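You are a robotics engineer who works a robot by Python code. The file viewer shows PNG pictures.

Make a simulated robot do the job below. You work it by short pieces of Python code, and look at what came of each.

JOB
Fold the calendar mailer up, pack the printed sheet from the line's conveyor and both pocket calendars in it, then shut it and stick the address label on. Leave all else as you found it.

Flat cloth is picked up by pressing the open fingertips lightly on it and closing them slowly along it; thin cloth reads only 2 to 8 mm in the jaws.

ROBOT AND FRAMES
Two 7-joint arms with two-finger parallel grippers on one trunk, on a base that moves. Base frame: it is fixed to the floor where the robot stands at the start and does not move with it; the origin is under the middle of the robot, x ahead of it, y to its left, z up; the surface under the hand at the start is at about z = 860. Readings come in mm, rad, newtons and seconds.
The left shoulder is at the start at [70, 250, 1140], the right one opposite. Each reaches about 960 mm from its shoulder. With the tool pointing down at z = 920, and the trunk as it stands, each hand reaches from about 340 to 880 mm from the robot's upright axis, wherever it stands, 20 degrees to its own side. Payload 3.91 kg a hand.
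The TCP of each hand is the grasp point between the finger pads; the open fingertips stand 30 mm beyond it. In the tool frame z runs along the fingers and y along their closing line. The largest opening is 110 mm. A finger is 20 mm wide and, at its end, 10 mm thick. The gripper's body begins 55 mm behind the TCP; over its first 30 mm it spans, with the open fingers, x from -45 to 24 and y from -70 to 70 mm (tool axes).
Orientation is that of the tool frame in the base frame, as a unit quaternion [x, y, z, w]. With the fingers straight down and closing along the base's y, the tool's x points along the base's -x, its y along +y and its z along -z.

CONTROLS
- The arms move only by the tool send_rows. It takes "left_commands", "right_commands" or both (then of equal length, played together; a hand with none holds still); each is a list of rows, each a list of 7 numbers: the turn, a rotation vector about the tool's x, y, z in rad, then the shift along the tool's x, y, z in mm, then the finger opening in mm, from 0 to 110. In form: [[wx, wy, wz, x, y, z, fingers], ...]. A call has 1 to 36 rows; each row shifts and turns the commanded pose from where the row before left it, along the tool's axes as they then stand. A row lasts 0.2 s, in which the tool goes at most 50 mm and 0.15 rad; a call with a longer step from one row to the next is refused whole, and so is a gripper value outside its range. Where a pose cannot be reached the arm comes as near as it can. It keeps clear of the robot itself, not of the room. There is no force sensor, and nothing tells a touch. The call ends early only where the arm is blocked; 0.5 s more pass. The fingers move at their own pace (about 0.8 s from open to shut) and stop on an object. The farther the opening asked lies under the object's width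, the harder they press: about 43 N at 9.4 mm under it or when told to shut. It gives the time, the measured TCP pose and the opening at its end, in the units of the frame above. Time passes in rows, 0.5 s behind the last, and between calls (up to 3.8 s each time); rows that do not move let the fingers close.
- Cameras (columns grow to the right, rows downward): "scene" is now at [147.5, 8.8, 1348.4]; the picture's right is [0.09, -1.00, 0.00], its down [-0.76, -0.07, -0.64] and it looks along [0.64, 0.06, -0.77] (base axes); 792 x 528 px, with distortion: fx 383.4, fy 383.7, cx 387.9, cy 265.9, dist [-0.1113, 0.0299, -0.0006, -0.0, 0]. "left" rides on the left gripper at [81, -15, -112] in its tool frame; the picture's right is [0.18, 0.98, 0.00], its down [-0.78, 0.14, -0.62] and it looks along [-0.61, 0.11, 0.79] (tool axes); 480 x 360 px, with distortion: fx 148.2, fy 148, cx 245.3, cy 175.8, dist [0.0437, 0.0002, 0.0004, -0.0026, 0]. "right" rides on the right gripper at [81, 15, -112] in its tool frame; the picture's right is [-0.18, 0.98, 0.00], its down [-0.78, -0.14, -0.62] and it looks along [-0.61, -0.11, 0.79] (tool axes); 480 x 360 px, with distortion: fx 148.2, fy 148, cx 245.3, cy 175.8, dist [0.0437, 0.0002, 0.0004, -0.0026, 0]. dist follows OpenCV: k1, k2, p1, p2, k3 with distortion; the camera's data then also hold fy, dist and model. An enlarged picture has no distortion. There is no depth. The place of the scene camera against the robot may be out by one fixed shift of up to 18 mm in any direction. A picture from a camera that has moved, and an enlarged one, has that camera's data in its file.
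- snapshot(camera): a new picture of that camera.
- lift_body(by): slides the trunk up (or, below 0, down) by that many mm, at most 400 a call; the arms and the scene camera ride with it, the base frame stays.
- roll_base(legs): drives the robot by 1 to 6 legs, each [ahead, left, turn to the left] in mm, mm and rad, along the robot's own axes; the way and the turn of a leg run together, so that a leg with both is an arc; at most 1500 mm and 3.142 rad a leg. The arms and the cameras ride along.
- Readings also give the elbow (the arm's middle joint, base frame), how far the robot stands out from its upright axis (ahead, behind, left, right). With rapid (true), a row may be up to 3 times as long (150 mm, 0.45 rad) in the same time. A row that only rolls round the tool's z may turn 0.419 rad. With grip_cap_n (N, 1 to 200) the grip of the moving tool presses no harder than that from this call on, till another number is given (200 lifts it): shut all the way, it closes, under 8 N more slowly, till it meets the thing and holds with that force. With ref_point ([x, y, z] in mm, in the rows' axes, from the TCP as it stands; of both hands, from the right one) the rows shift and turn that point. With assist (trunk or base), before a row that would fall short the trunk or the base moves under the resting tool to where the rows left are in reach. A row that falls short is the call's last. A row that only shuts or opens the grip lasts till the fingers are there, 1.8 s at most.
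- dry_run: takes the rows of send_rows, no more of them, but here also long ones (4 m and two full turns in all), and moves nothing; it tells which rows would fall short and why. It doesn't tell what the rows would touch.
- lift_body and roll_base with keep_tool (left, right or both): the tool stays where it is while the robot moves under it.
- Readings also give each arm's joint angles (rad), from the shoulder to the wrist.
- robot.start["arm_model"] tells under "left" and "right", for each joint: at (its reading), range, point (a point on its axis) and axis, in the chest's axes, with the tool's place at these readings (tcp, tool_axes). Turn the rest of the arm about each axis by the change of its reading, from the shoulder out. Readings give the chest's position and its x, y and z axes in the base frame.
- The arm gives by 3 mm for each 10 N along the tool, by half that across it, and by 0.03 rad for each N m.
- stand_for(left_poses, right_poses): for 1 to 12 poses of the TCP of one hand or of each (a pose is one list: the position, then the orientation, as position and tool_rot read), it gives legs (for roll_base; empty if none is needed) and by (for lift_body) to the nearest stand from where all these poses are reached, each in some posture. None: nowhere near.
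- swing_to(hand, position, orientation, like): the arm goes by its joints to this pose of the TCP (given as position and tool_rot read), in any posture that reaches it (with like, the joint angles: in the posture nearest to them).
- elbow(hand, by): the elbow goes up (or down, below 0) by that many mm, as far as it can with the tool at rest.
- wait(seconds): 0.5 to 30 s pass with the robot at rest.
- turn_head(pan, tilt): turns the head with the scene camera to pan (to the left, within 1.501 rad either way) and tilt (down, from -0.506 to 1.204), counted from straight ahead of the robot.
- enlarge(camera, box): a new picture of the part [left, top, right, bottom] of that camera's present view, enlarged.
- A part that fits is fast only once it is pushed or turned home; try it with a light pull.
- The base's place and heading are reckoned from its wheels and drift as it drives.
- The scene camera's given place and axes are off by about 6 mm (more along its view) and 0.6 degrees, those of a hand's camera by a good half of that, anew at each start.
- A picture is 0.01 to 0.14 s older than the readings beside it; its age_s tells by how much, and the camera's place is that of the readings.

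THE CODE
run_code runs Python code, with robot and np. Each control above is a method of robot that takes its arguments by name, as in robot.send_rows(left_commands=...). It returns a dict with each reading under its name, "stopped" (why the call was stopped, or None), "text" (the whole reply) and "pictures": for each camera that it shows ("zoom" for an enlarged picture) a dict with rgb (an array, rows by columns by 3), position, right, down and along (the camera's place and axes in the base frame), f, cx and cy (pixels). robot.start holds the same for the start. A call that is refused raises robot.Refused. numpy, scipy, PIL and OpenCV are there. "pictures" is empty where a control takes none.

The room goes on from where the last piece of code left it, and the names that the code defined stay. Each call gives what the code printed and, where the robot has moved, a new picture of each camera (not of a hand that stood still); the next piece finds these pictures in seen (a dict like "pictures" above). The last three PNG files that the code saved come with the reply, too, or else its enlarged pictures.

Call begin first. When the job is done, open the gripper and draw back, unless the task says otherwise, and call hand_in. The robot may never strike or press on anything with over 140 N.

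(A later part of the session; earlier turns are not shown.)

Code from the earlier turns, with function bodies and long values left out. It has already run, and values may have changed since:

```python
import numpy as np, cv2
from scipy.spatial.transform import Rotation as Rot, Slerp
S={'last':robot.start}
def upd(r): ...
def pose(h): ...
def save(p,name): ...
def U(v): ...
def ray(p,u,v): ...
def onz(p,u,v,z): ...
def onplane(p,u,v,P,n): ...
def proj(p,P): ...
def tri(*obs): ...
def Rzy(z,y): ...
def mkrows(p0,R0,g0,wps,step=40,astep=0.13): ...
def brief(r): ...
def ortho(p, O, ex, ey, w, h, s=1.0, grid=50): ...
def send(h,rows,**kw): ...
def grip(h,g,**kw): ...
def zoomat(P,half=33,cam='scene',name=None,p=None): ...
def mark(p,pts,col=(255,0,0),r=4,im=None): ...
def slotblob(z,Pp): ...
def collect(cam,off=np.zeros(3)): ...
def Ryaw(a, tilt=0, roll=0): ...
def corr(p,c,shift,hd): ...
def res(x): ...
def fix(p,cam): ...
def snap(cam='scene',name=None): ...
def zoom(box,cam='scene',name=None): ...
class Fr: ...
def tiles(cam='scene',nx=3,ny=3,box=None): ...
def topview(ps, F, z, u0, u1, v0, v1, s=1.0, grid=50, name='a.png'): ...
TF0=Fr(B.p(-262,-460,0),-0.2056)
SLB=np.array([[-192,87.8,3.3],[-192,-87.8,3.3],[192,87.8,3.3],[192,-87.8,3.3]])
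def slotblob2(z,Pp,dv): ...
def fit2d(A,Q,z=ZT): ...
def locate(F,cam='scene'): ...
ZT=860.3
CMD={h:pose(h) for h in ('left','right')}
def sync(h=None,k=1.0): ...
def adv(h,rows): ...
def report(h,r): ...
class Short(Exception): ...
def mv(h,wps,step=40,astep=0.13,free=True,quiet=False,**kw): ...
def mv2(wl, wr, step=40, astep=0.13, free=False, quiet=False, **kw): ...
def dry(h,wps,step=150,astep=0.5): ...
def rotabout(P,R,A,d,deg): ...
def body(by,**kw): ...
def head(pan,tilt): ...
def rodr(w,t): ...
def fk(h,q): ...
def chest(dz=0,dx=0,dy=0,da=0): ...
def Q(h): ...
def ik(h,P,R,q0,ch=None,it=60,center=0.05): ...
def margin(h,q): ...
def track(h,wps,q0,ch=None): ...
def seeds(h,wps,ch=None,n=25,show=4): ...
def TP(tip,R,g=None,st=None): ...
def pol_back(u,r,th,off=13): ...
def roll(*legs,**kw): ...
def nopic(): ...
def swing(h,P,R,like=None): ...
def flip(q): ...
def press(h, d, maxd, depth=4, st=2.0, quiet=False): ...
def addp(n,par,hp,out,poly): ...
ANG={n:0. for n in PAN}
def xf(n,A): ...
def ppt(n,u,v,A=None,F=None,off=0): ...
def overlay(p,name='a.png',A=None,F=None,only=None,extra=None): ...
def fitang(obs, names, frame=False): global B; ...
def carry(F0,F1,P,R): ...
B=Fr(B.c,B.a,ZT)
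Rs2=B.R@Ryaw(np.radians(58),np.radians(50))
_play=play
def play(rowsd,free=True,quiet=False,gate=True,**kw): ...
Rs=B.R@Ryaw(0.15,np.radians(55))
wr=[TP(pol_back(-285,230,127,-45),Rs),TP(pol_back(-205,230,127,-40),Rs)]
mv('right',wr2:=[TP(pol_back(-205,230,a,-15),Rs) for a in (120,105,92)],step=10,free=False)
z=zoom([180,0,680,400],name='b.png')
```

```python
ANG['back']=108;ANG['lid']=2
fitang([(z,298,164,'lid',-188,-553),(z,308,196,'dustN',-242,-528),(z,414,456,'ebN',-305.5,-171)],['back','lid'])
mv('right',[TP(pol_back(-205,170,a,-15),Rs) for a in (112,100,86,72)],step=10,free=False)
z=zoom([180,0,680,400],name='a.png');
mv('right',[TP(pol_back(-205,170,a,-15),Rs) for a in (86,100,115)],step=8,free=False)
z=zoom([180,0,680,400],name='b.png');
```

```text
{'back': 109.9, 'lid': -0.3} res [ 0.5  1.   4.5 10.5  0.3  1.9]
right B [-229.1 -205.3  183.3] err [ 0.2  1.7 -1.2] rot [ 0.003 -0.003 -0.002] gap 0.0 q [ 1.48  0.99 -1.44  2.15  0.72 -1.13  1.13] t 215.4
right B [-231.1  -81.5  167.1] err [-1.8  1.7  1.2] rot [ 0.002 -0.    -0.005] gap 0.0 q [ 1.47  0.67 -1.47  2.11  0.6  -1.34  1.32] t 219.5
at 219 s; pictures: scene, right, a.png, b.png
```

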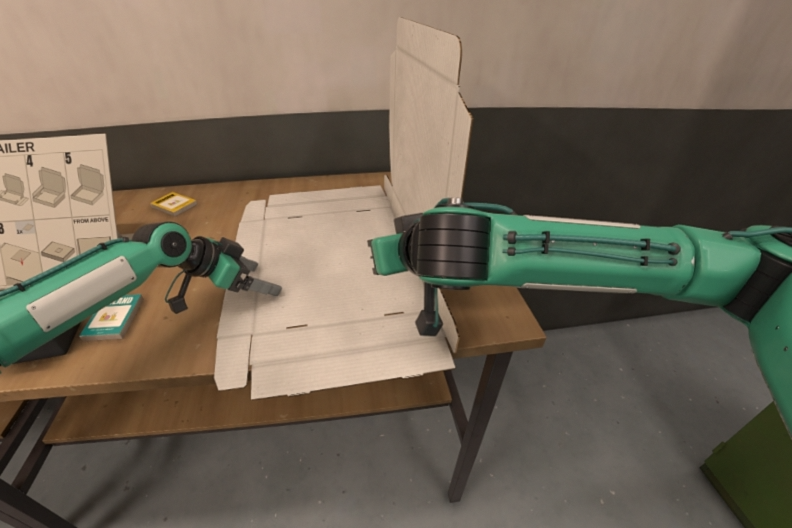

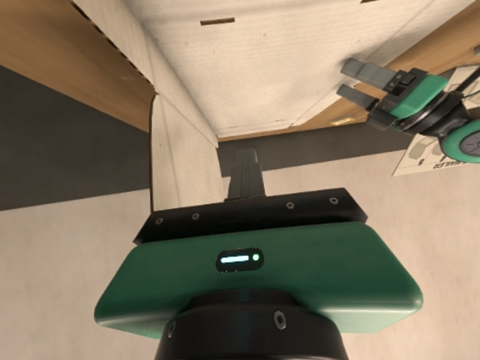

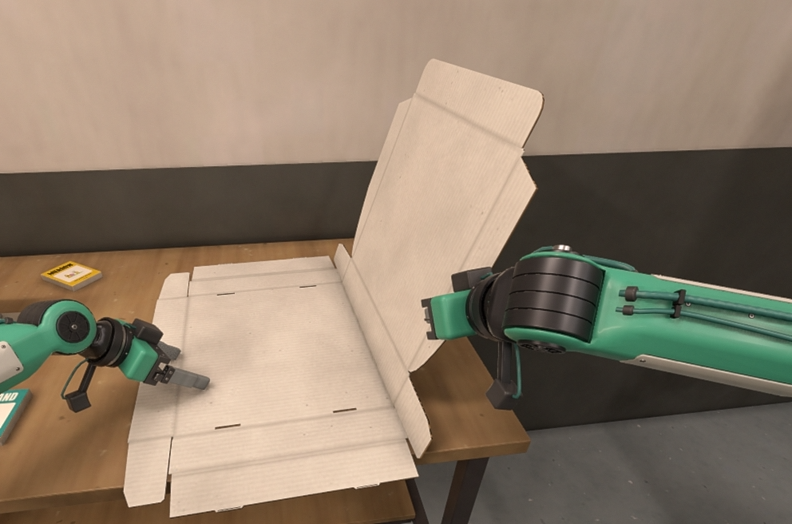

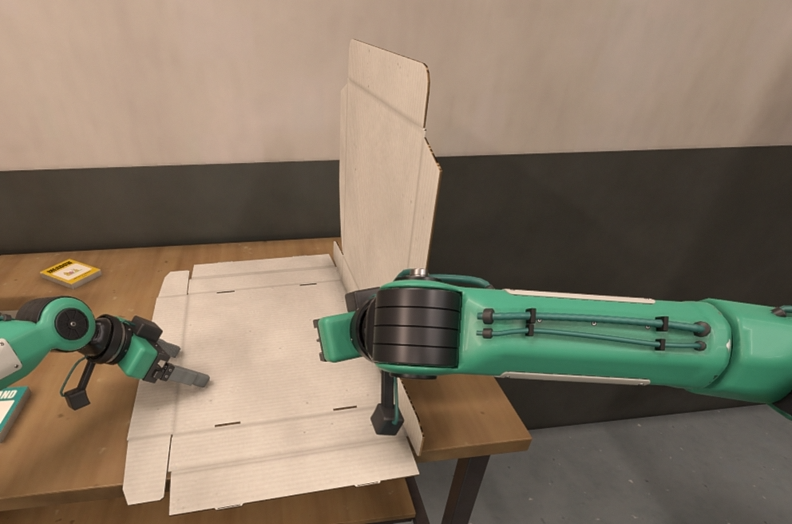

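```python
mv('right',[TP(B.p(-290,-70,160),Rs),TP(B.p(-300,-200,220),B.R@Ryaw(0.15,0.7)),TP(B.p(-330,-450,250),B.R@Ryaw(0.15,0.5))],step=30)
B=locate(B); B=Fr(B.c,B.a,ZT); print(TF0.inv(B.c))
def dragpath(h,F0,F1,n=8):
    out=[]
    for s in np.linspace(0,1,n+1)[1:]:
        F=Fr(F0.c+(F1.c-F0.c)*s,F0.a+(F1.a-F0.a)*s,ZT); out.append(carry(F0,F,*CMD[h]))
    return out
B1=Fr(TF0.p(190,305,0),TF0.a+np.pi/2,ZT)
wl=dragpath('left',B,B1); dry('left',wl)
for a in track('left',wl,Q('left')): print(a[0].round(2),round(a[1]),round(a[2],2))
report('left',S['last']); nopic()
```

```text
right B [-343.6 -452.   276.2] err [ 0.6  0.2 -0.1] rot [-0.003  0.004  0.001] gap 0.0 q [ 1.62  1.45 -1.17  1.97  1.58 -1.51  0.33] t 224.1
 slots 4
 fit res [0.5 0.4 0.4 0.4]
 moved [-4.5 -0.9] 0.0021 Fr([ 670.5 -238.9  860.5],-0.1556)
[286.275 348.622  -0.2  ]
left 8 rows: every row is in reach
[ 1.29  0.72 -1.49  1.56  1.32 -0.68  0.07] 0 0.96
[ 1.28  0.71 -1.51  1.74  0.92 -0.79  0.61] 0 0.77
[ 1.23  0.64 -1.48  1.85  0.66 -1.02  0.98] 0 0.66
[ 1.2   0.52 -1.47  1.9   0.51 -1.28  1.23] 0 0.61
[ 1.18  0.38 -1.47  1.88  0.43 -1.52  1.43] 0 0.49
[ 1.17  0.22 -1.48  1.8   0.41 -1.72  1.6 ] 0 0.29
[ 1.18  0.06 -1.49  1.66  0.42 -1.86  1.76] 0 0.14
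[ 1.21 -0.09 -1.51  1.47  0.48 -1.96  1.91] 0 0.05
left B [-69.  162.4  30.6] err [0.1 0.2 7.5] rot [-0.009 -0.007 -0.002] gap 90.3 q [ 1.26  0.67 -1.36  1.34  1.68 -0.79 -0.5 ] t 224.1
at 224 s; pictures: scene, right, n.png
```

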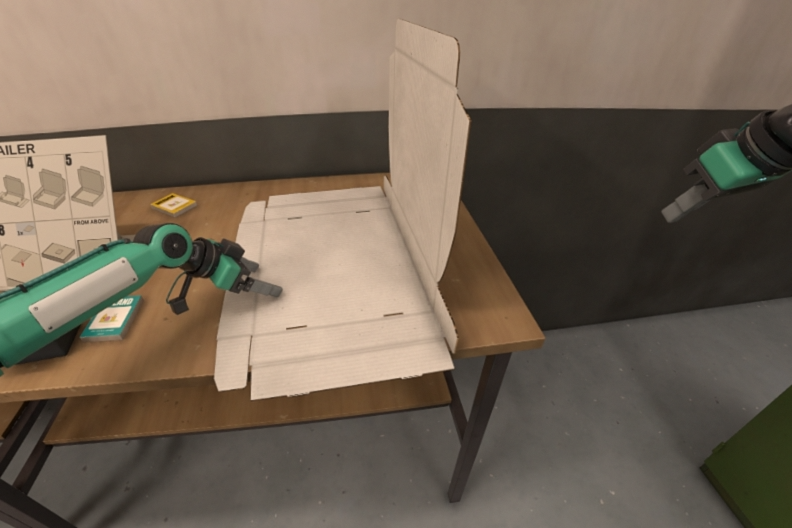

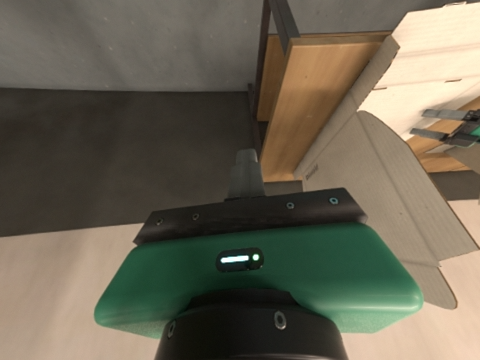

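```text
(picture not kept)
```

```python
def lift(h,dz=50,**kw):
    p,R=CMD[h]; return mv(h,[(p+[0,0,dz],R)],**kw)
def pin(h,tip,R,g=90,depth=7,via=60):
    low=10*abs(R[2,0])+(g/2+10)*abs(R[2,1])
    mv(h,[TP(np.array(tip)+[0,0,via],R,g),TP(np.array(tip)+[0,0,low+6],R)],quiet=True)
    return press(h,[0,0,-1],24,depth)
lift('left')
pin('left',B.p(-20,30,2),B.R@Ryaw(np.radians(-70),0.4))
wl=dragpath('left',B,B1,10)
mv('left',wl,step=10,astep=0.06,free=False)
head(0,0.7)
B=locate(B1); B=Fr(B.c,B.a,ZT); print(TF0.inv(B.c),B.a-TF0.a); nopic()
```

```text
left B [-68.4 162.7  72.8] err [ 0.8  0.5 -0.3] rot [ 0.003 -0.001  0.003] gap 90.3 q [ 1.31  0.68 -1.34  1.37  1.66 -0.86 -0.44] t 224.9
left pressed: went 16.0 lag 8.7 tip [-20.4  29.4   5.8]
left B [-137.1  -59.1   34. ] err [2.7 1.7 9.9] rot [ 0.006 -0.019 -0.008] gap 90.0 q [ 1.54  0.03 -1.72  1.2   1.17 -1.41  1.58] t 237.3
 slots 0
[190.  305.   -0.2] 1.5707963267948966
at 238 s; pictures: scene, left, n.png
```

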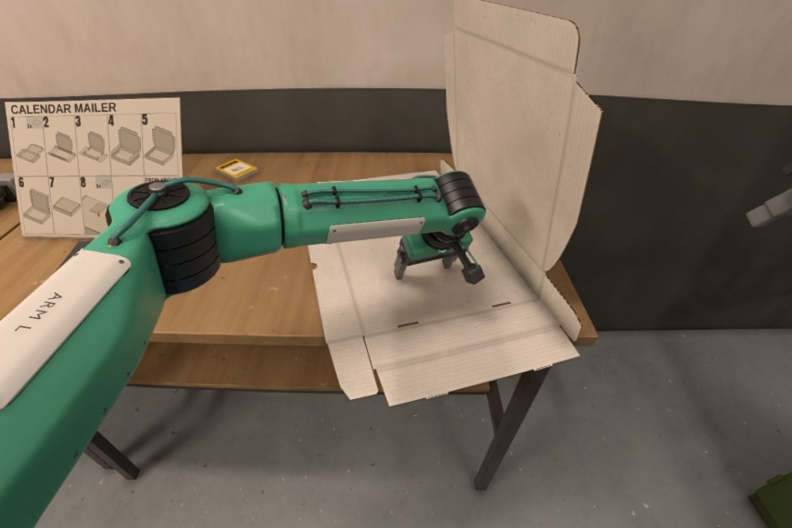

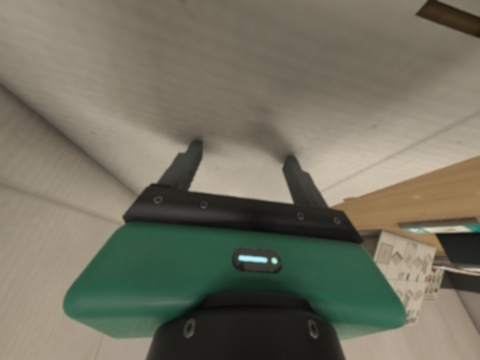

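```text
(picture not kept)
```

```python
p=snap()
B=fit2d(SLB[:2],[onz(p,408,324,863),onz(p,502,304,863)])
B=locate(B); B=Fr(B.c,B.a,ZT); print(TF0.inv(B.c),B.a-TF0.a)
ANG['back']=90;ANG['lid']=0
overlay(p)
B1=Fr(TF0.p(190,305,0),TF0.a+np.pi/2,ZT)
def robotframe():
    x,y,a=S['last']['robot x, y, heading']; return Fr([x,y],a,ZT)
RB=robotframe()
for nm,uv in dict(L=(120,115),R=(-165,-60)).items(): print(nm,RB.inv(B.p(*uv,0)).round(0),RB.inv(B1.p(*uv,0)).round(0))
```

```text
fit res [1.1 1.1]
 slots 2
 fit res [0.2 0.2]
 moved [-1.6  1.4] -0.0001 Fr([ 609.9 -291.6  860.5],0.0651)
[237.686 284.722  -0.2  ] 0.2707285410840967
L [877.  79.   0.] [629.  76.   0.]
R [ 649. -166.    0.] [ 804. -209.    0.]
at 238 s; pictures: a.png
```

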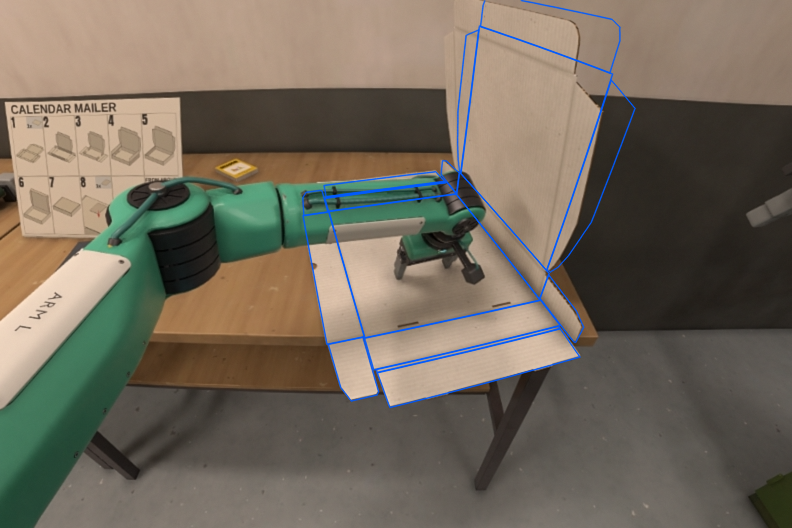

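```python
lift('left',70)
RL=RB.R@Ryaw(-0.35,0.55); RR=RB.R@Ryaw(0.25,0.7)
pin('left',B.p(135,110,2),RL,g=0,depth=5,via=70)
mv('right',[TP(B.p(-320,-200,220),RR),TP(B.p(-290,-30,150),RR)])
pin('right',B.p(-170,-20,2),RR,g=0,depth=5)
```

```text
left B [-88.   19.1  94. ] err [-2.1 -0.7 -0.1] rot [ 0.002 -0.001  0.001] gap 90.2 q [ 1.6   0.03 -1.65  1.22  1.22 -1.5   1.56] t 239.2
left pressed: went 10.0 lag 5.7 tip [137.4 110.    8.4]
right B [-310.7  -27.6  175.5] err [-1.4  2.   2.6] rot [ 0.003 -0.005 -0.001] gap 0.0 q [ 1.49  0.95 -1.37  2.41  0.98 -1.44  1.21] t 245.9
right pressed: went 10.0 lag 5.2 tip [-168.1  -19.9   10. ]
at 251 s; pictures: scene, right, left
```

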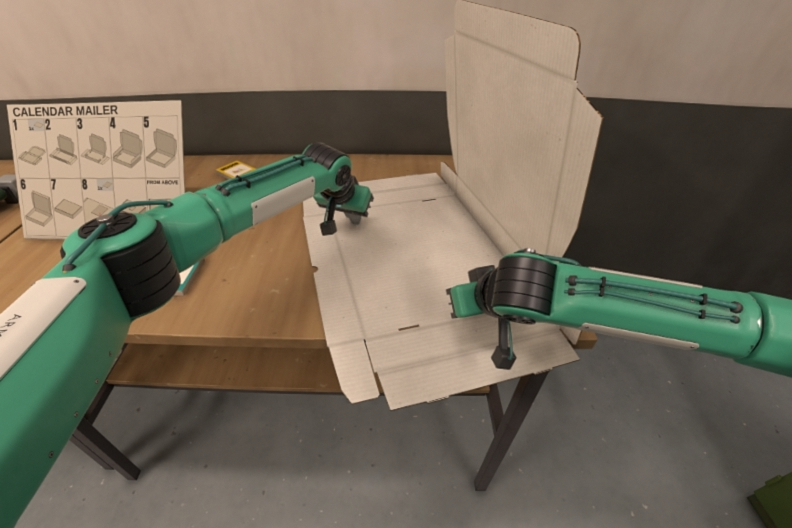

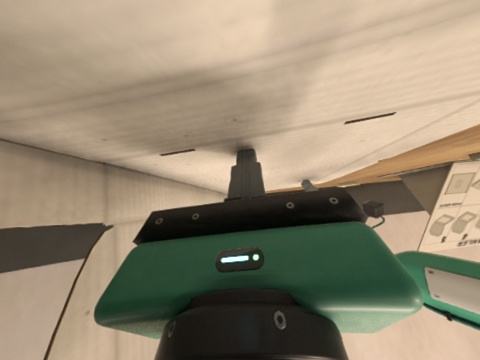

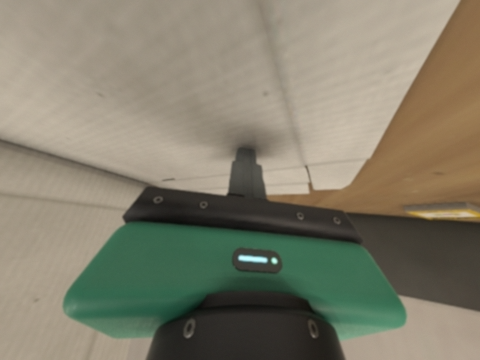

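```python
def drag2(F0,F1,n=6,step=10):
    W={}
    for h in CMD:
        p,R=CMD[h]; tip=F0.inv(p+30*R[:,2]); W[h]=[]
        for s in np.linspace(0,1,n+1)[1:]:
            F=Fr(F0.c+(F1.c-F0.c)*s,F0.a+(F1.a-F0.a)*s,ZT); W[h].append(TP(F.p(tip),R))
    return mv2(W['left'],W['right'],step=step)
Bm=Fr(TF0.p(230,310,0),TF0.a+0.95,ZT)
drag2(B,Bm)
B=locate(Bm); B=Fr(B.c,B.a,ZT); print(TF0.inv(B.c),B.a-TF0.a); nopic()
```

```text
left B [ 23.8 206.9  33. ] err [-0.1 -0.8  4.5] rot [-0.01  -0.014 -0.001] gap 0.0 q [ 1.44  0.57 -1.61  1.44  1.14 -0.98  0.65] t 254.8
right B [-140.5  -93.    31.1] err [-0.2  1.7  3.6] rot [-0.     0.     0.004] gap 0.0 q [ 1.29  0.8  -1.49  1.82  0.8  -1.02  0.94] t 254.8
 slots 2
 fit res [0.4 0.4]
 moved [-0.4 -2.6] -0.0659 Fr([ 609.  -267.4  860.5],0.6785)
[231.836 308.163  -0.2  ] 0.8841464700933837
at 255 s; pictures: scene, right, left, n.png
```

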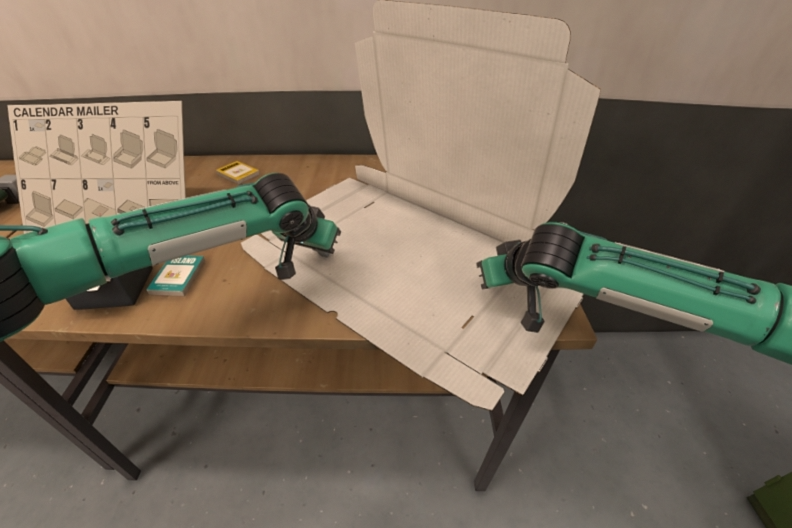

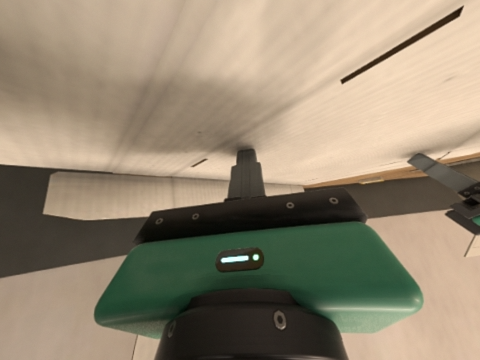

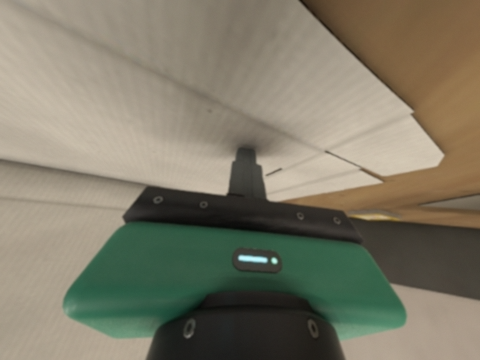

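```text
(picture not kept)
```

```python
B1=Fr(TF0.p(185,305,0),TF0.a+np.pi/2+0.055,ZT)
drag2(B,B1)
B=locate(Fr(B1.c,B1.a-0.055,ZT)); B=Fr(B.c,B.a,ZT); print(TF0.inv(B.c),B.a-TF0.a); nopic()
```

```text
left B [-22.  225.6  31.8] err [ 2.  -1.1  3.3] rot [-0.01  -0.011  0.002] gap 0.0 q [ 1.42  0.65 -1.65  1.97  0.88 -1.18  1.12] t 258.7
right B [-152.2  -88.4   33.1] err [ 0.8 -0.3  5.6] rot [-0.002  0.006  0.   ] gap 0.0 q [ 1.32  0.72 -1.49  1.55  0.92 -0.92  0.75] t 258.7
 slots 2
 fit res [0.7 0.7]
 moved [ 2.5 -3.3] 0.0083 Fr([ 566.2 -259.2  860.5],1.3734)
[188.284 307.485  -0.2  ] 1.5790497759564022
at 259 s; pictures: scene, right, left, n.png
```

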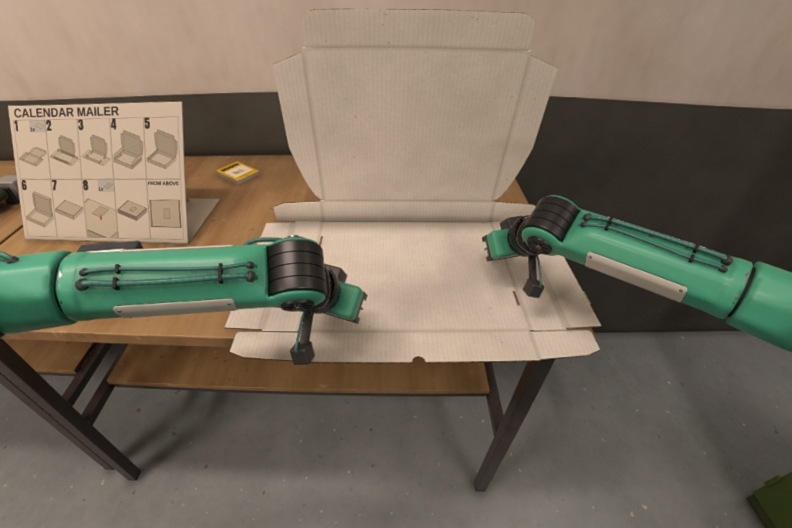

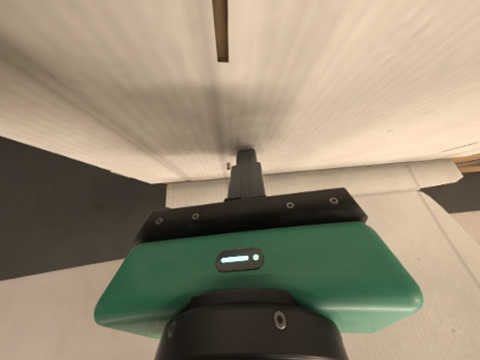

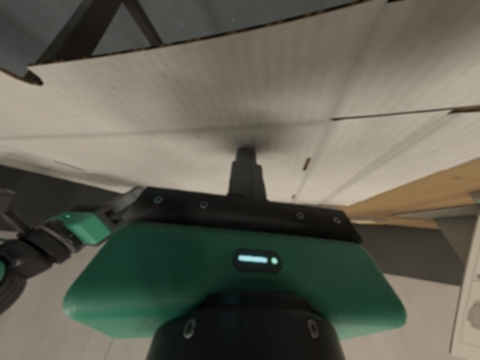

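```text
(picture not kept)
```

```python
def Wf(): return Fr(B.c,B.a-np.pi/2,ZT)
W=Wf()
def support(R,n,g=0):
    # how far the shut fingertips' end stands out along n from the tip centre
    return (10*abs(R[:,0]@n)+(10+g/2)*abs(R[:,1]@n))*0.92
def pushpt(panel,u,v,A,R,side=-1,clear=0):
    # tip pose that touches a panel's outer (side -1) or inner (+1) face at blank point u,v for angles A
    AA=dict(ANG); AA.update(A); P=ppt(panel,u,v,AA); n=(ppt(panel,u,v,AA,off=1)-P)*side
    return TP(P+n*(1+support(R,n)+clear),R)
lift('left',60)
RL=W.R@Ryaw(-0.2,np.radians(58))
wl=[TP(W.p(-230,70,60),RL),TP(W.p(-262,60,20),RL),TP(W.p(-255,60,-28),RL),TP(W.p(-207,60,-30),RL)]
mv('left',wl,step=20)
wl=[TP(W.p(-207,60,0),RL)]+[pushpt('front',60,213,{'front':a},RL) for a in (35,50,65,80,95,108,120)]
mv('left',wl,step=6,free=False)
z=zoom([200,180,640,400],name='a.png');
```

```text
left B [125.1 146.8  87.1] err [-1.9  0.9 -1.4] rot [-0.002 -0.    -0.003] gap 0.0 q [ 1.52  0.65 -1.61  2.    1.01 -1.24  1.1 ] t 260.1
left B [ 65.9 231.3 -15.7] err [ 0.9 -0.6 -1.6] rot [0.006 0.002 0.003] gap 0.0 q [ 1.24  0.47 -1.86  2.17  0.05 -1.5   1.74] t 263.7
left B [ 64.4 168.   60.3] err [-0.7 -0.4  0.1] rot [-0.002  0.003 -0.   ] gap 0.0 q [ 1.38  0.49 -1.74  2.12  0.26 -1.41  1.64] t 269.7
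at 270 s; pictures: scene, right, left, a.png
```

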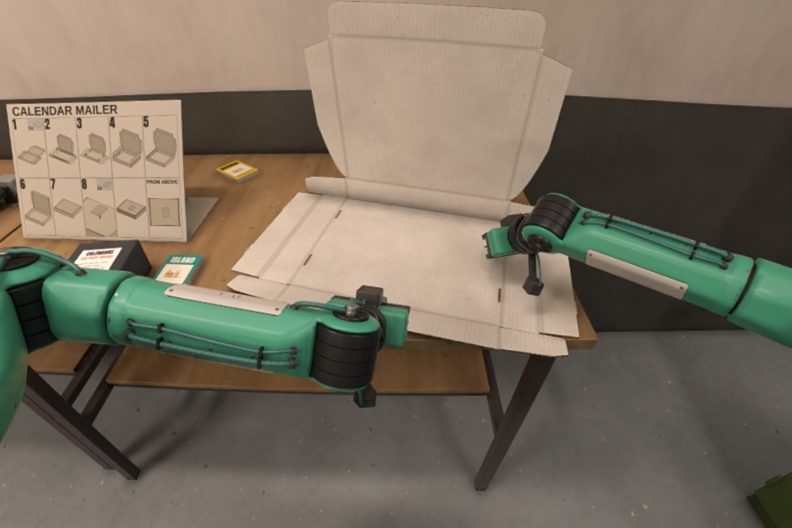

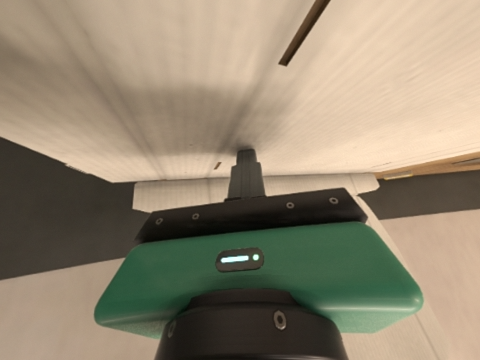

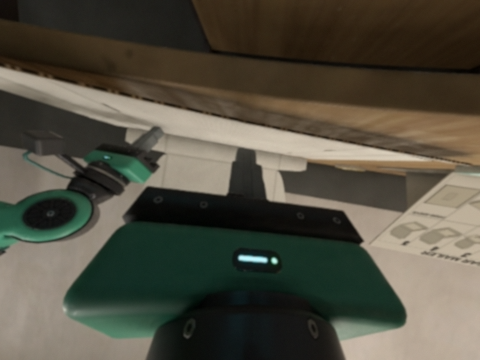

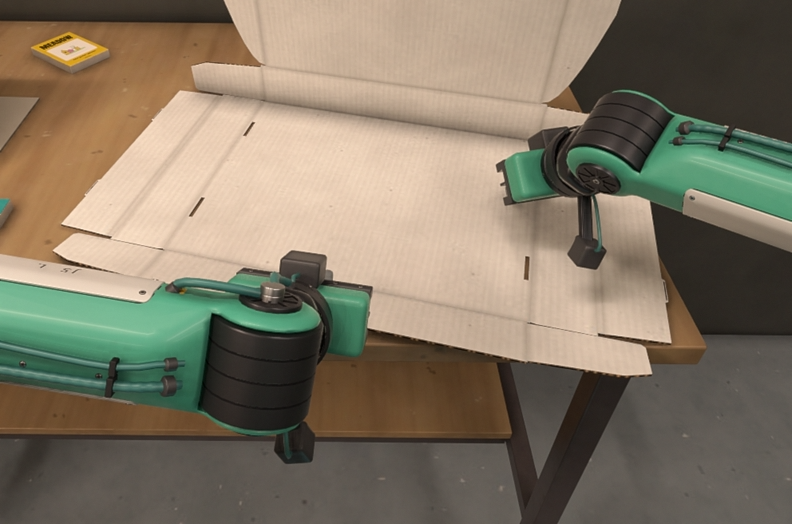

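```python
report('right',S['last'])
B0=B; ANG['front']=30
fitang([(z,197,207,'floor',192,87.8),(z,248,129,'floor',192,-87.8),(z,527,268,'floor',-192,87.8),(z,651,374,'efN',-305.5,209),(z,650,357,'efN',-305.5,171)],['front'],frame=True)
p,R=CMD['left']
mv('left',[(p+W.d(-25,0,-8),R),(p+W.d(-70,0,-10),R)],step=8)
mv('left',[TP(W.p(-250,160,120),W.R@Ryaw(-0.3,0.8))])
B=locate(B); B=Fr(B.c,B.a,ZT); print(TF0.inv(B.c),B.a-TF0.a)
z=zoom([200,180,640,400],name='a.png');
```

```text
right B [-172.7  -16.2   31.9] err [ 1.  -2.9  4.4] rot [-0.01   0.002 -0.002] gap 0.0 q [ 1.34  0.72 -1.51  1.55  0.92 -0.91  0.76] t 269.7
frame moved [  0.6 -50.5] -0.2708
{'front': 19.0} res [ 0.6  2.1  3.1  2.5 -0.3  3.3  2.   1.1 -5.1 -4.8]
left B [-15.  295.9  49.8] err [ 0.2  0.4 -0.4] rot [-0.005  0.005  0.001] gap 0.0 q [ 1.34  0.47 -1.79  2.27  0.18 -1.58  1.71] t 272.0
left B [ 71.7 354.5 143.8] err [-2.1  0.9  2.9] rot [-0.    -0.004  0.001] gap 0.0 q [ 1.56  0.83 -1.61  2.5   0.73 -1.42  1.46] t 273.4
 slots 3
 fit res [0.4 0.3 0.5]
 moved [ 1.6 -1.9] 0.0044 Fr([ 618.2 -267.9  860.5],1.1071)
[240.987 309.594  -0.2  ] 1.3126682136452685
at 273 s; pictures: scene, left, a.png
```

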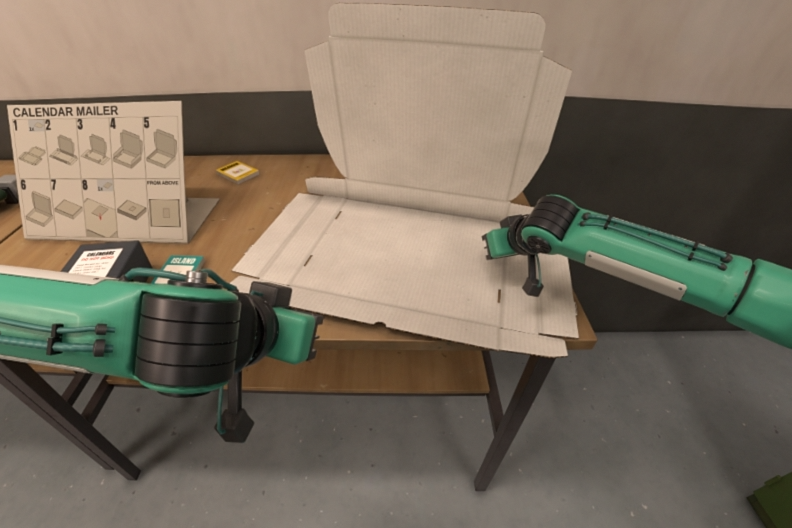

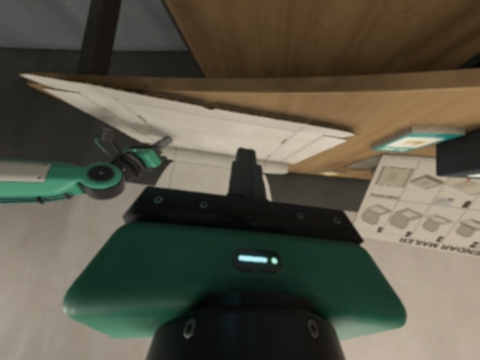

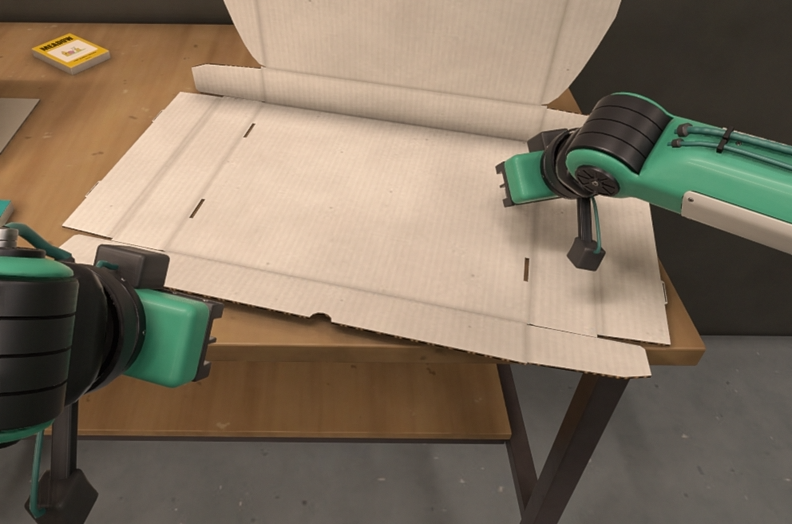

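```python
RB=robotframe()
pin('left',B.p(135,80,2),RB.R@Ryaw(-0.35,0.55),g=0,depth=5,via=80)
B1=Fr(TF0.p(187,310,0),TF0.a+np.pi/2+0.02,ZT)
drag2(B,B1,n=3)
lift('left',80); lift('right',60)
W=Fr(B1.c,B1.a-np.pi/2,ZT)
mv('left',[TP(W.p(-200,200,120),W.R@Ryaw(-0.3,0.7))])
B=locate(B1); B=Fr(B.c,B.a,ZT); print(TF0.inv(B.c),B.a-TF0.a); W=Wf()
pin('right',W.p(-55,20,2),W.R@Ryaw(np.radians(70),0.6),g=60,depth=7,via=70)
z=zoom([200,180,640,400],name='a.png');
```

```text
left pressed: went 12.0 lag 6.1 tip [137.   81.5   7.9]
left B [ 97.1 177.8  33.2] err [ 1.9 -5.2  6.1] rot [-0.013 -0.006  0.004] gap 0.0 q [ 1.46  0.64 -1.68  1.83  0.96 -1.09  1.01] t 281.8
right B [-179.6   -1.9   32.8] err [-0.1 -0.4  5.3] rot [-0.003  0.006 -0.001] gap 0.0 q [ 1.34  0.73 -1.51  1.58  0.92 -0.92  0.77] t 281.8
left B [ 95.7 180.3 104.9] err [ 0.4 -2.7 -2.2] rot [ 0.004  0.    -0.001] gap 0.0 q [ 1.55  0.65 -1.61  1.86  1.09 -1.18  0.96] t 283.1
right B [-178.7   -2.    86.3] err [ 0.8 -0.5 -1.2] rot [0.001 0.006 0.   ] gap 0.0 q [ 1.39  0.74 -1.46  1.61  0.98 -1.    0.74] t 284.5
left B [127.3 315.8 143.6] err [ 2.8 -3.   0.7] rot [-0.006  0.004 -0.   ] gap 0.0 q [ 1.57  0.94 -1.58  2.36  0.91 -1.29  1.23] t 285.8
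 slots 3
 fit res [0.8 0.4 0.6]
 moved [-0.4 -6.8] -0.0508 Fr([ 572.1 -258.1  860.5],1.3344)
[193.792 309.759  -0.2  ] 1.539952968235173
right pressed: went 10.0 lag 8.3 tip [19.8 55.4  9.2]
at 291 s; pictures: scene, right, left, a.png
```

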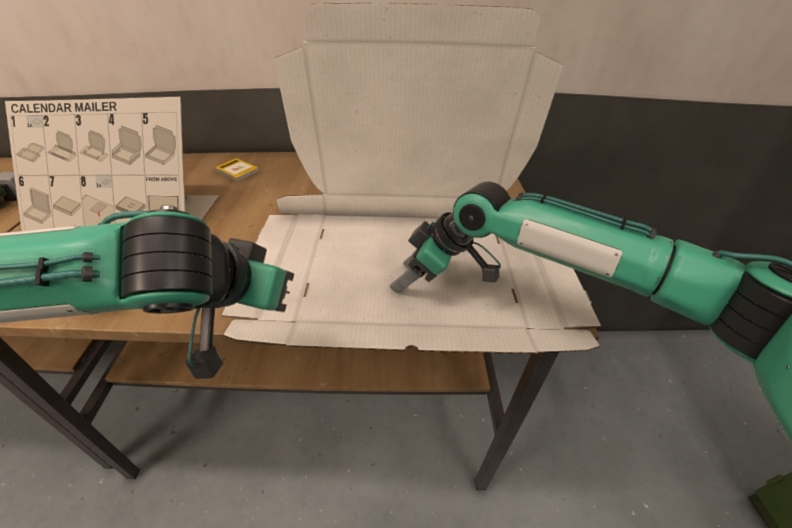

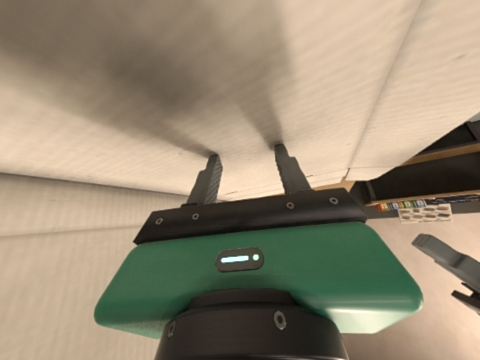

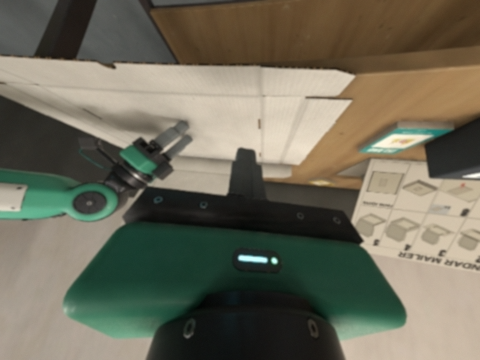

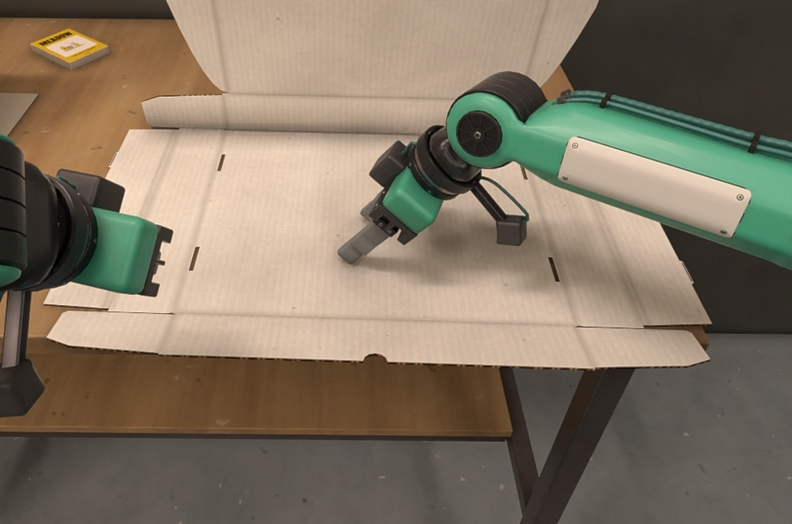

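```python
RL=W.R@Ryaw(-0.2,np.radians(58))
wl=[TP(W.p(-245,60,60),RL),TP(W.p(-262,35,20),RL),TP(W.p(-255,35,-16),RL),TP(W.p(-214,35,-16),RL)]
mv('left',wl,step=20)
wl=[TP(W.p(-214,35,5),RL)]+[pushpt('front',35,213,{'front':a},RL) for a in (35,50,70)]
mv('left',wl,step=6,free=False)
z=zoom([200,180,640,400]); ANG['front']=70; ANG['back']=97; overlay(z)
```

```text
left B [ 39.6 240.1   0.6] err [-0.4  1.2  0.7] rot [ 0.003 -0.003  0.003] gap 0.0 q [ 1.26  0.44 -1.83  2.19  0.1  -1.51  1.7 ] t 294.6
left B [ 39.4 219.1  57.2] err [-0.7  3.5 -1.7] rot [ 0.011 -0.003 -0.002] gap 0.0 q [ 1.36  0.46 -1.74  2.21  0.26 -1.5   1.63] t 297.8
at 298 s; pictures: scene, left, a.png
```

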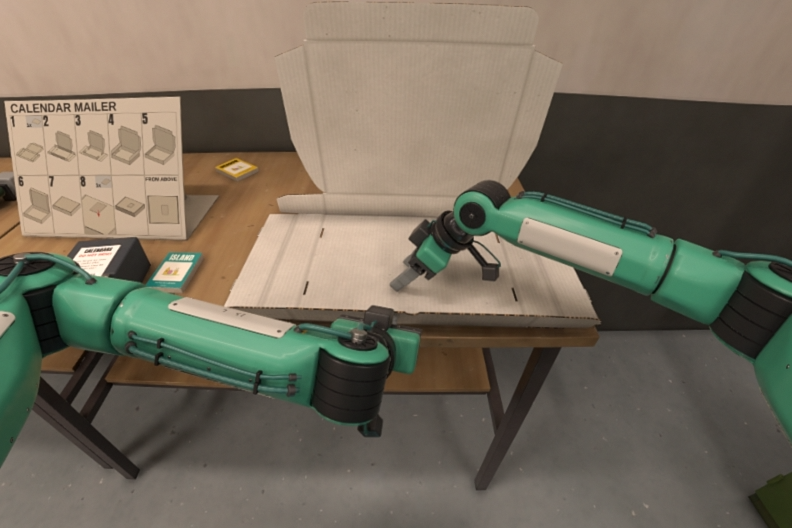

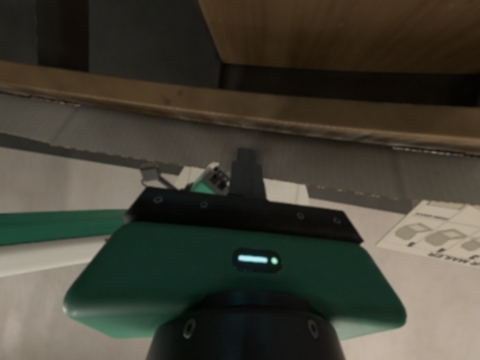

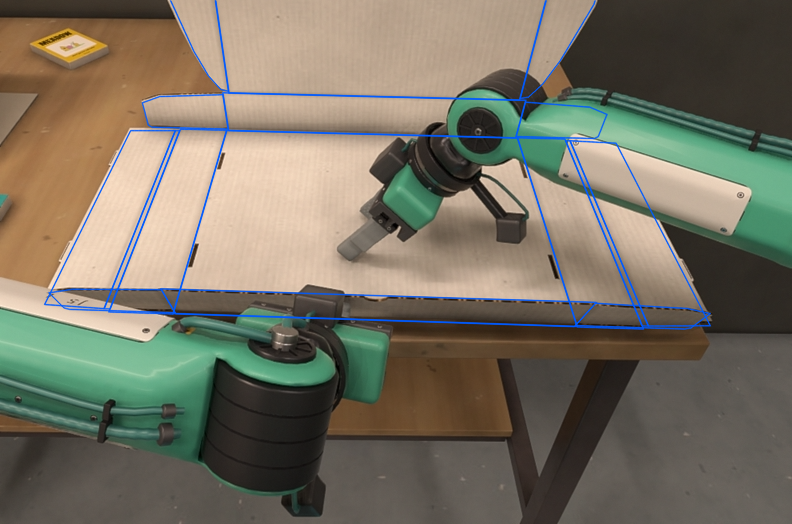

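```python
mv('left',[pushpt('front',35,213,{'front':a},RL) for a in (85,100,112,122)],step=5,free=False)
z=zoom([200,180,640,400]); ANG['front']=122; overlay(z,only=['front','efN','efF','floor'])
mv('left',[pushpt('front',35,213,{'front':a},RL) for a in (100,80,60)],step=6,free=False)
mv('left',[TP(W.p(-240,60,70),RL)],step=20)
z=zoom([200,180,640,400]); ANG['front']=90; overlay(z,'b.png',only=['front','efN','efF','floor'])
```

```text
left B [ 37.2 170.7  60.2] err [-2.8  4.   0.9] rot [ 0.001 -0.004  0.001] gap 0.0 q [ 1.39  0.46 -1.72  2.09  0.29 -1.38  1.6 ] t 300.7
left B [ 38.5 223.5  53.2] err [-1.6  0.4 -0.3] rot [-0.001 -0.004  0.005] gap 0.0 q [ 1.34  0.46 -1.75  2.21  0.22 -1.52  1.64] t 303.7
left B [ 65.4 267.   85.8] err [ 0.3  2.1 -0.1] rot [-0.001 -0.003  0.003] gap 0.0 q [ 1.39  0.51 -1.73  2.38  0.27 -1.62  1.66] t 304.8
at 305 s; pictures: scene, left, a.png, b.png
```

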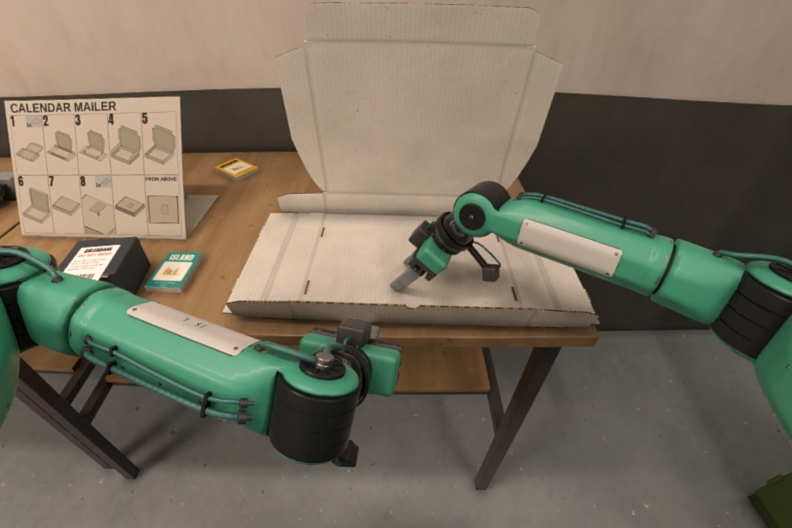

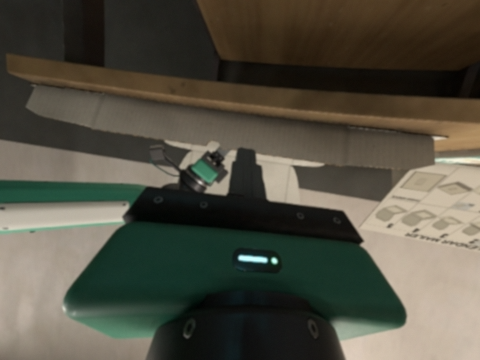

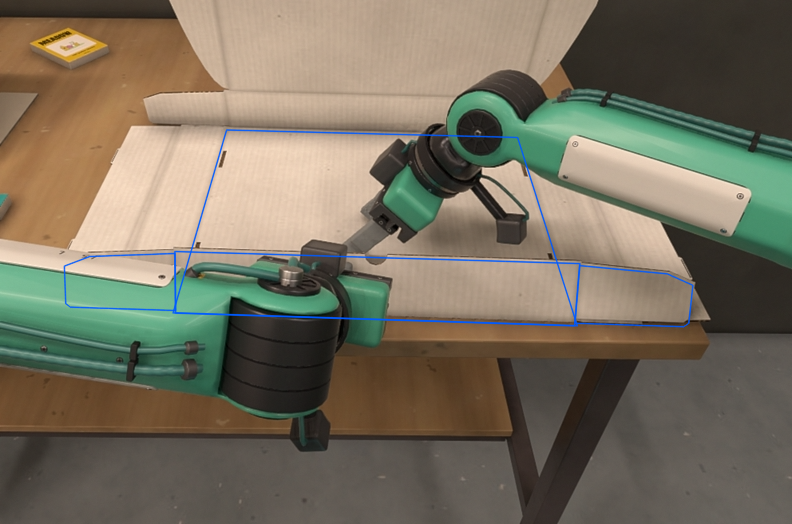

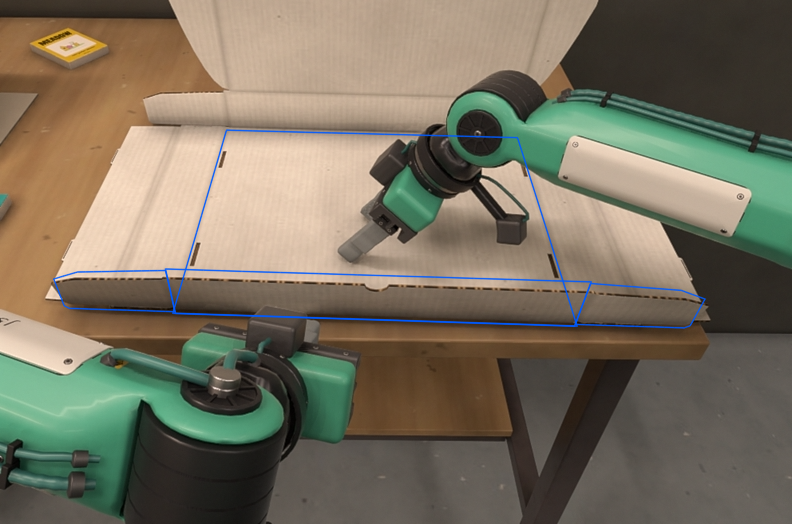

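```python
B=locate(B); B=Fr(B.c,B.a,ZT); W=Wf()
fitang([(z,590,291,'front',-196,227),(z,165,277,'front',196,227)],['front'])
mv('left',[pushpt('front',35,213,{'front':a},RL,clear=c) for a,c in ((75,6),(90,0),(105,0),(120,0),(130,0),(136,0))],step=6,free=False)
upd(robot.wait(seconds=3))
z=zoom([200,180,640,400]); ANG['front']=133; overlay(z,only=['front','efN','efF','floor'])
mv('left',[pushpt('front',35,213,{'front':a},RL) for a in (115,100,80,60)]+[TP(W.p(-240,60,70),RL)],step=8)
z=zoom([200,180,640,400]); ANG['front']=90; overlay(z,'b.png',only=['front','efN','efF','floor'])
```

```text
slots 3
 fit res [0.5 0.3 0.4]
 moved [-0.5 -4.3] -0.0037 Fr([ 576.1 -259.6  860.5],1.3307)
{'front': 77.4} res [ 3.  -0.4 -2.1 -0.7]
left B [ 36.9 162.   56.7] err [-3.   3.5  2.9] rot [ 0.003 -0.003  0.003] gap 0.0 q [ 1.38  0.46 -1.72  2.04  0.28 -1.35  1.58] t 309.8
left B [ 64.5 265.2  85.3] err [-0.5  0.3 -0.6] rot [-0.003 -0.004  0.006] gap 0.0 q [ 1.37  0.52 -1.72  2.37  0.26 -1.61  1.65] t 317.1
at 317 s; pictures: scene, left, a.png, b.png
```

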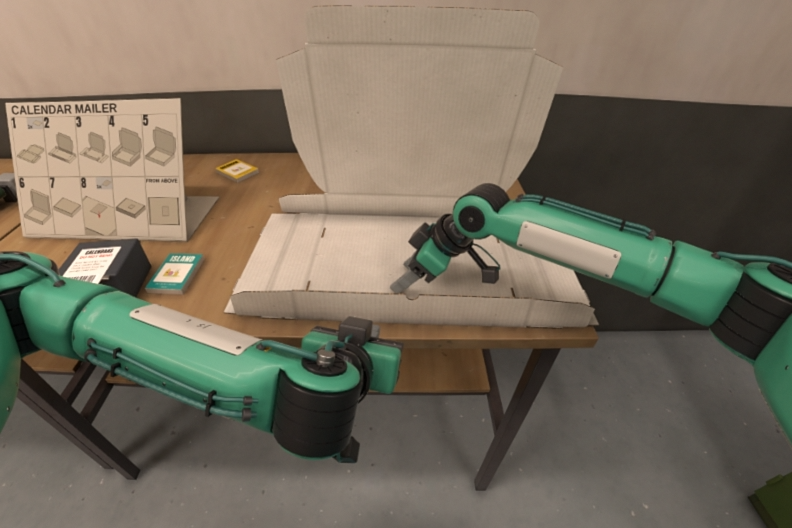

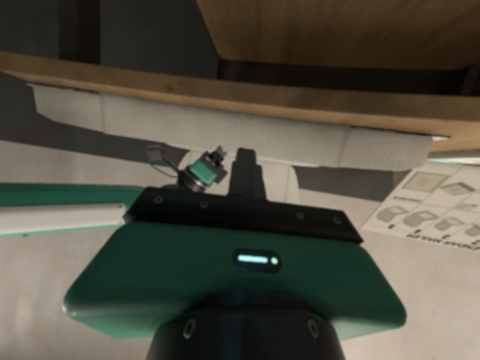

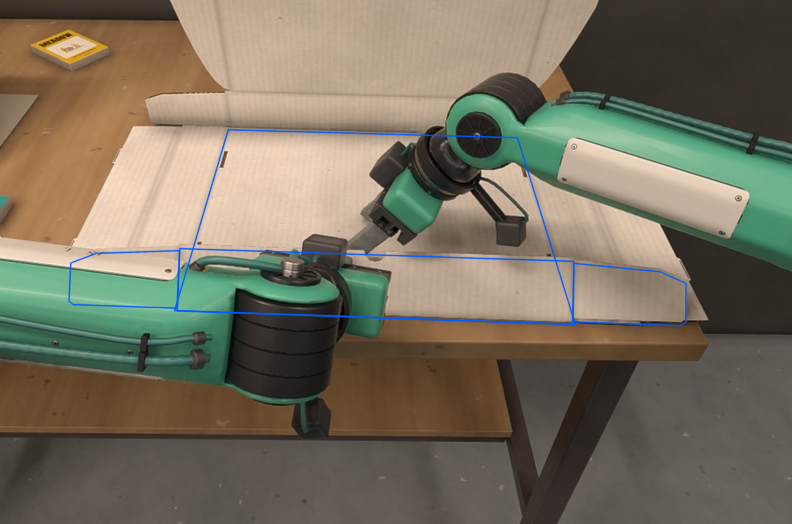

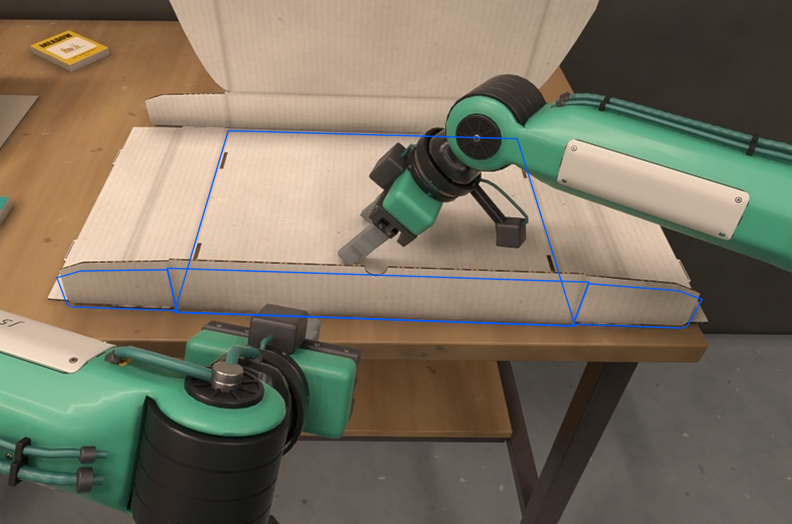

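```python
fitang([(z,585,274,'front',-196,227),(z,172,260,'front',196,227)],['front'])
RL=W.R@Ryaw(-0.15,0.0)@Rot.from_euler('x',0.0).as_matrix()
RL=W.R@Ryaw(0,0.1,-0.25)
wl=[TP(W.p(-200,150,110),W.R@Ryaw(-0.2,0.6)),TP(W.p(-125,120,100),RL),pushpt('front',120,210,{'front':104},RL,side=1,clear=8)]
mv('left',wl,step=25)
mv('left',[pushpt('front',120,210,{'front':a},RL,side=1) for a in (95,85,76)],step=5,free=False)
z=zoom([200,180,640,400]); ANG['front']=76; overlay(z,only=['front','efN','efF','floor'])
mv('left',[pushpt('front',120,210,{'front':a},RL,side=1) for a in (90,115)],step=6)
z=zoom([200,180,640,400]); ANG['front']=90; overlay(z,'b.png',only=['front','efN','efF','floor'])
```

```text
{'front': 101.1} res [-0.  -0.7 -2.1 -0.2]
left B [127.6 138.2  68.9] err [ 0.2 -0.9 -0.5] rot [ 0.002  0.001 -0.003] gap 0.0 q [ 1.47  0.6  -1.49  1.7   1.53 -1.34  1.03] t 320.2
left B [127.2 166.2  75.6] err [-0.2 -2.4 -0.8] rot [-0.004  0.    -0.002] gap 0.0 q [ 1.47  0.64 -1.48  1.8   1.52 -1.35  1.1 ] t 322.0
left B [124.7 139.8  67.8] err [-2.7  0.   1.1] rot [ 0.004  0.001 -0.003] gap 0.0 q [ 1.46  0.6  -1.48  1.7   1.52 -1.34  1.04] t 323.5
at 324 s; pictures: scene, left, a.png, b.png
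```

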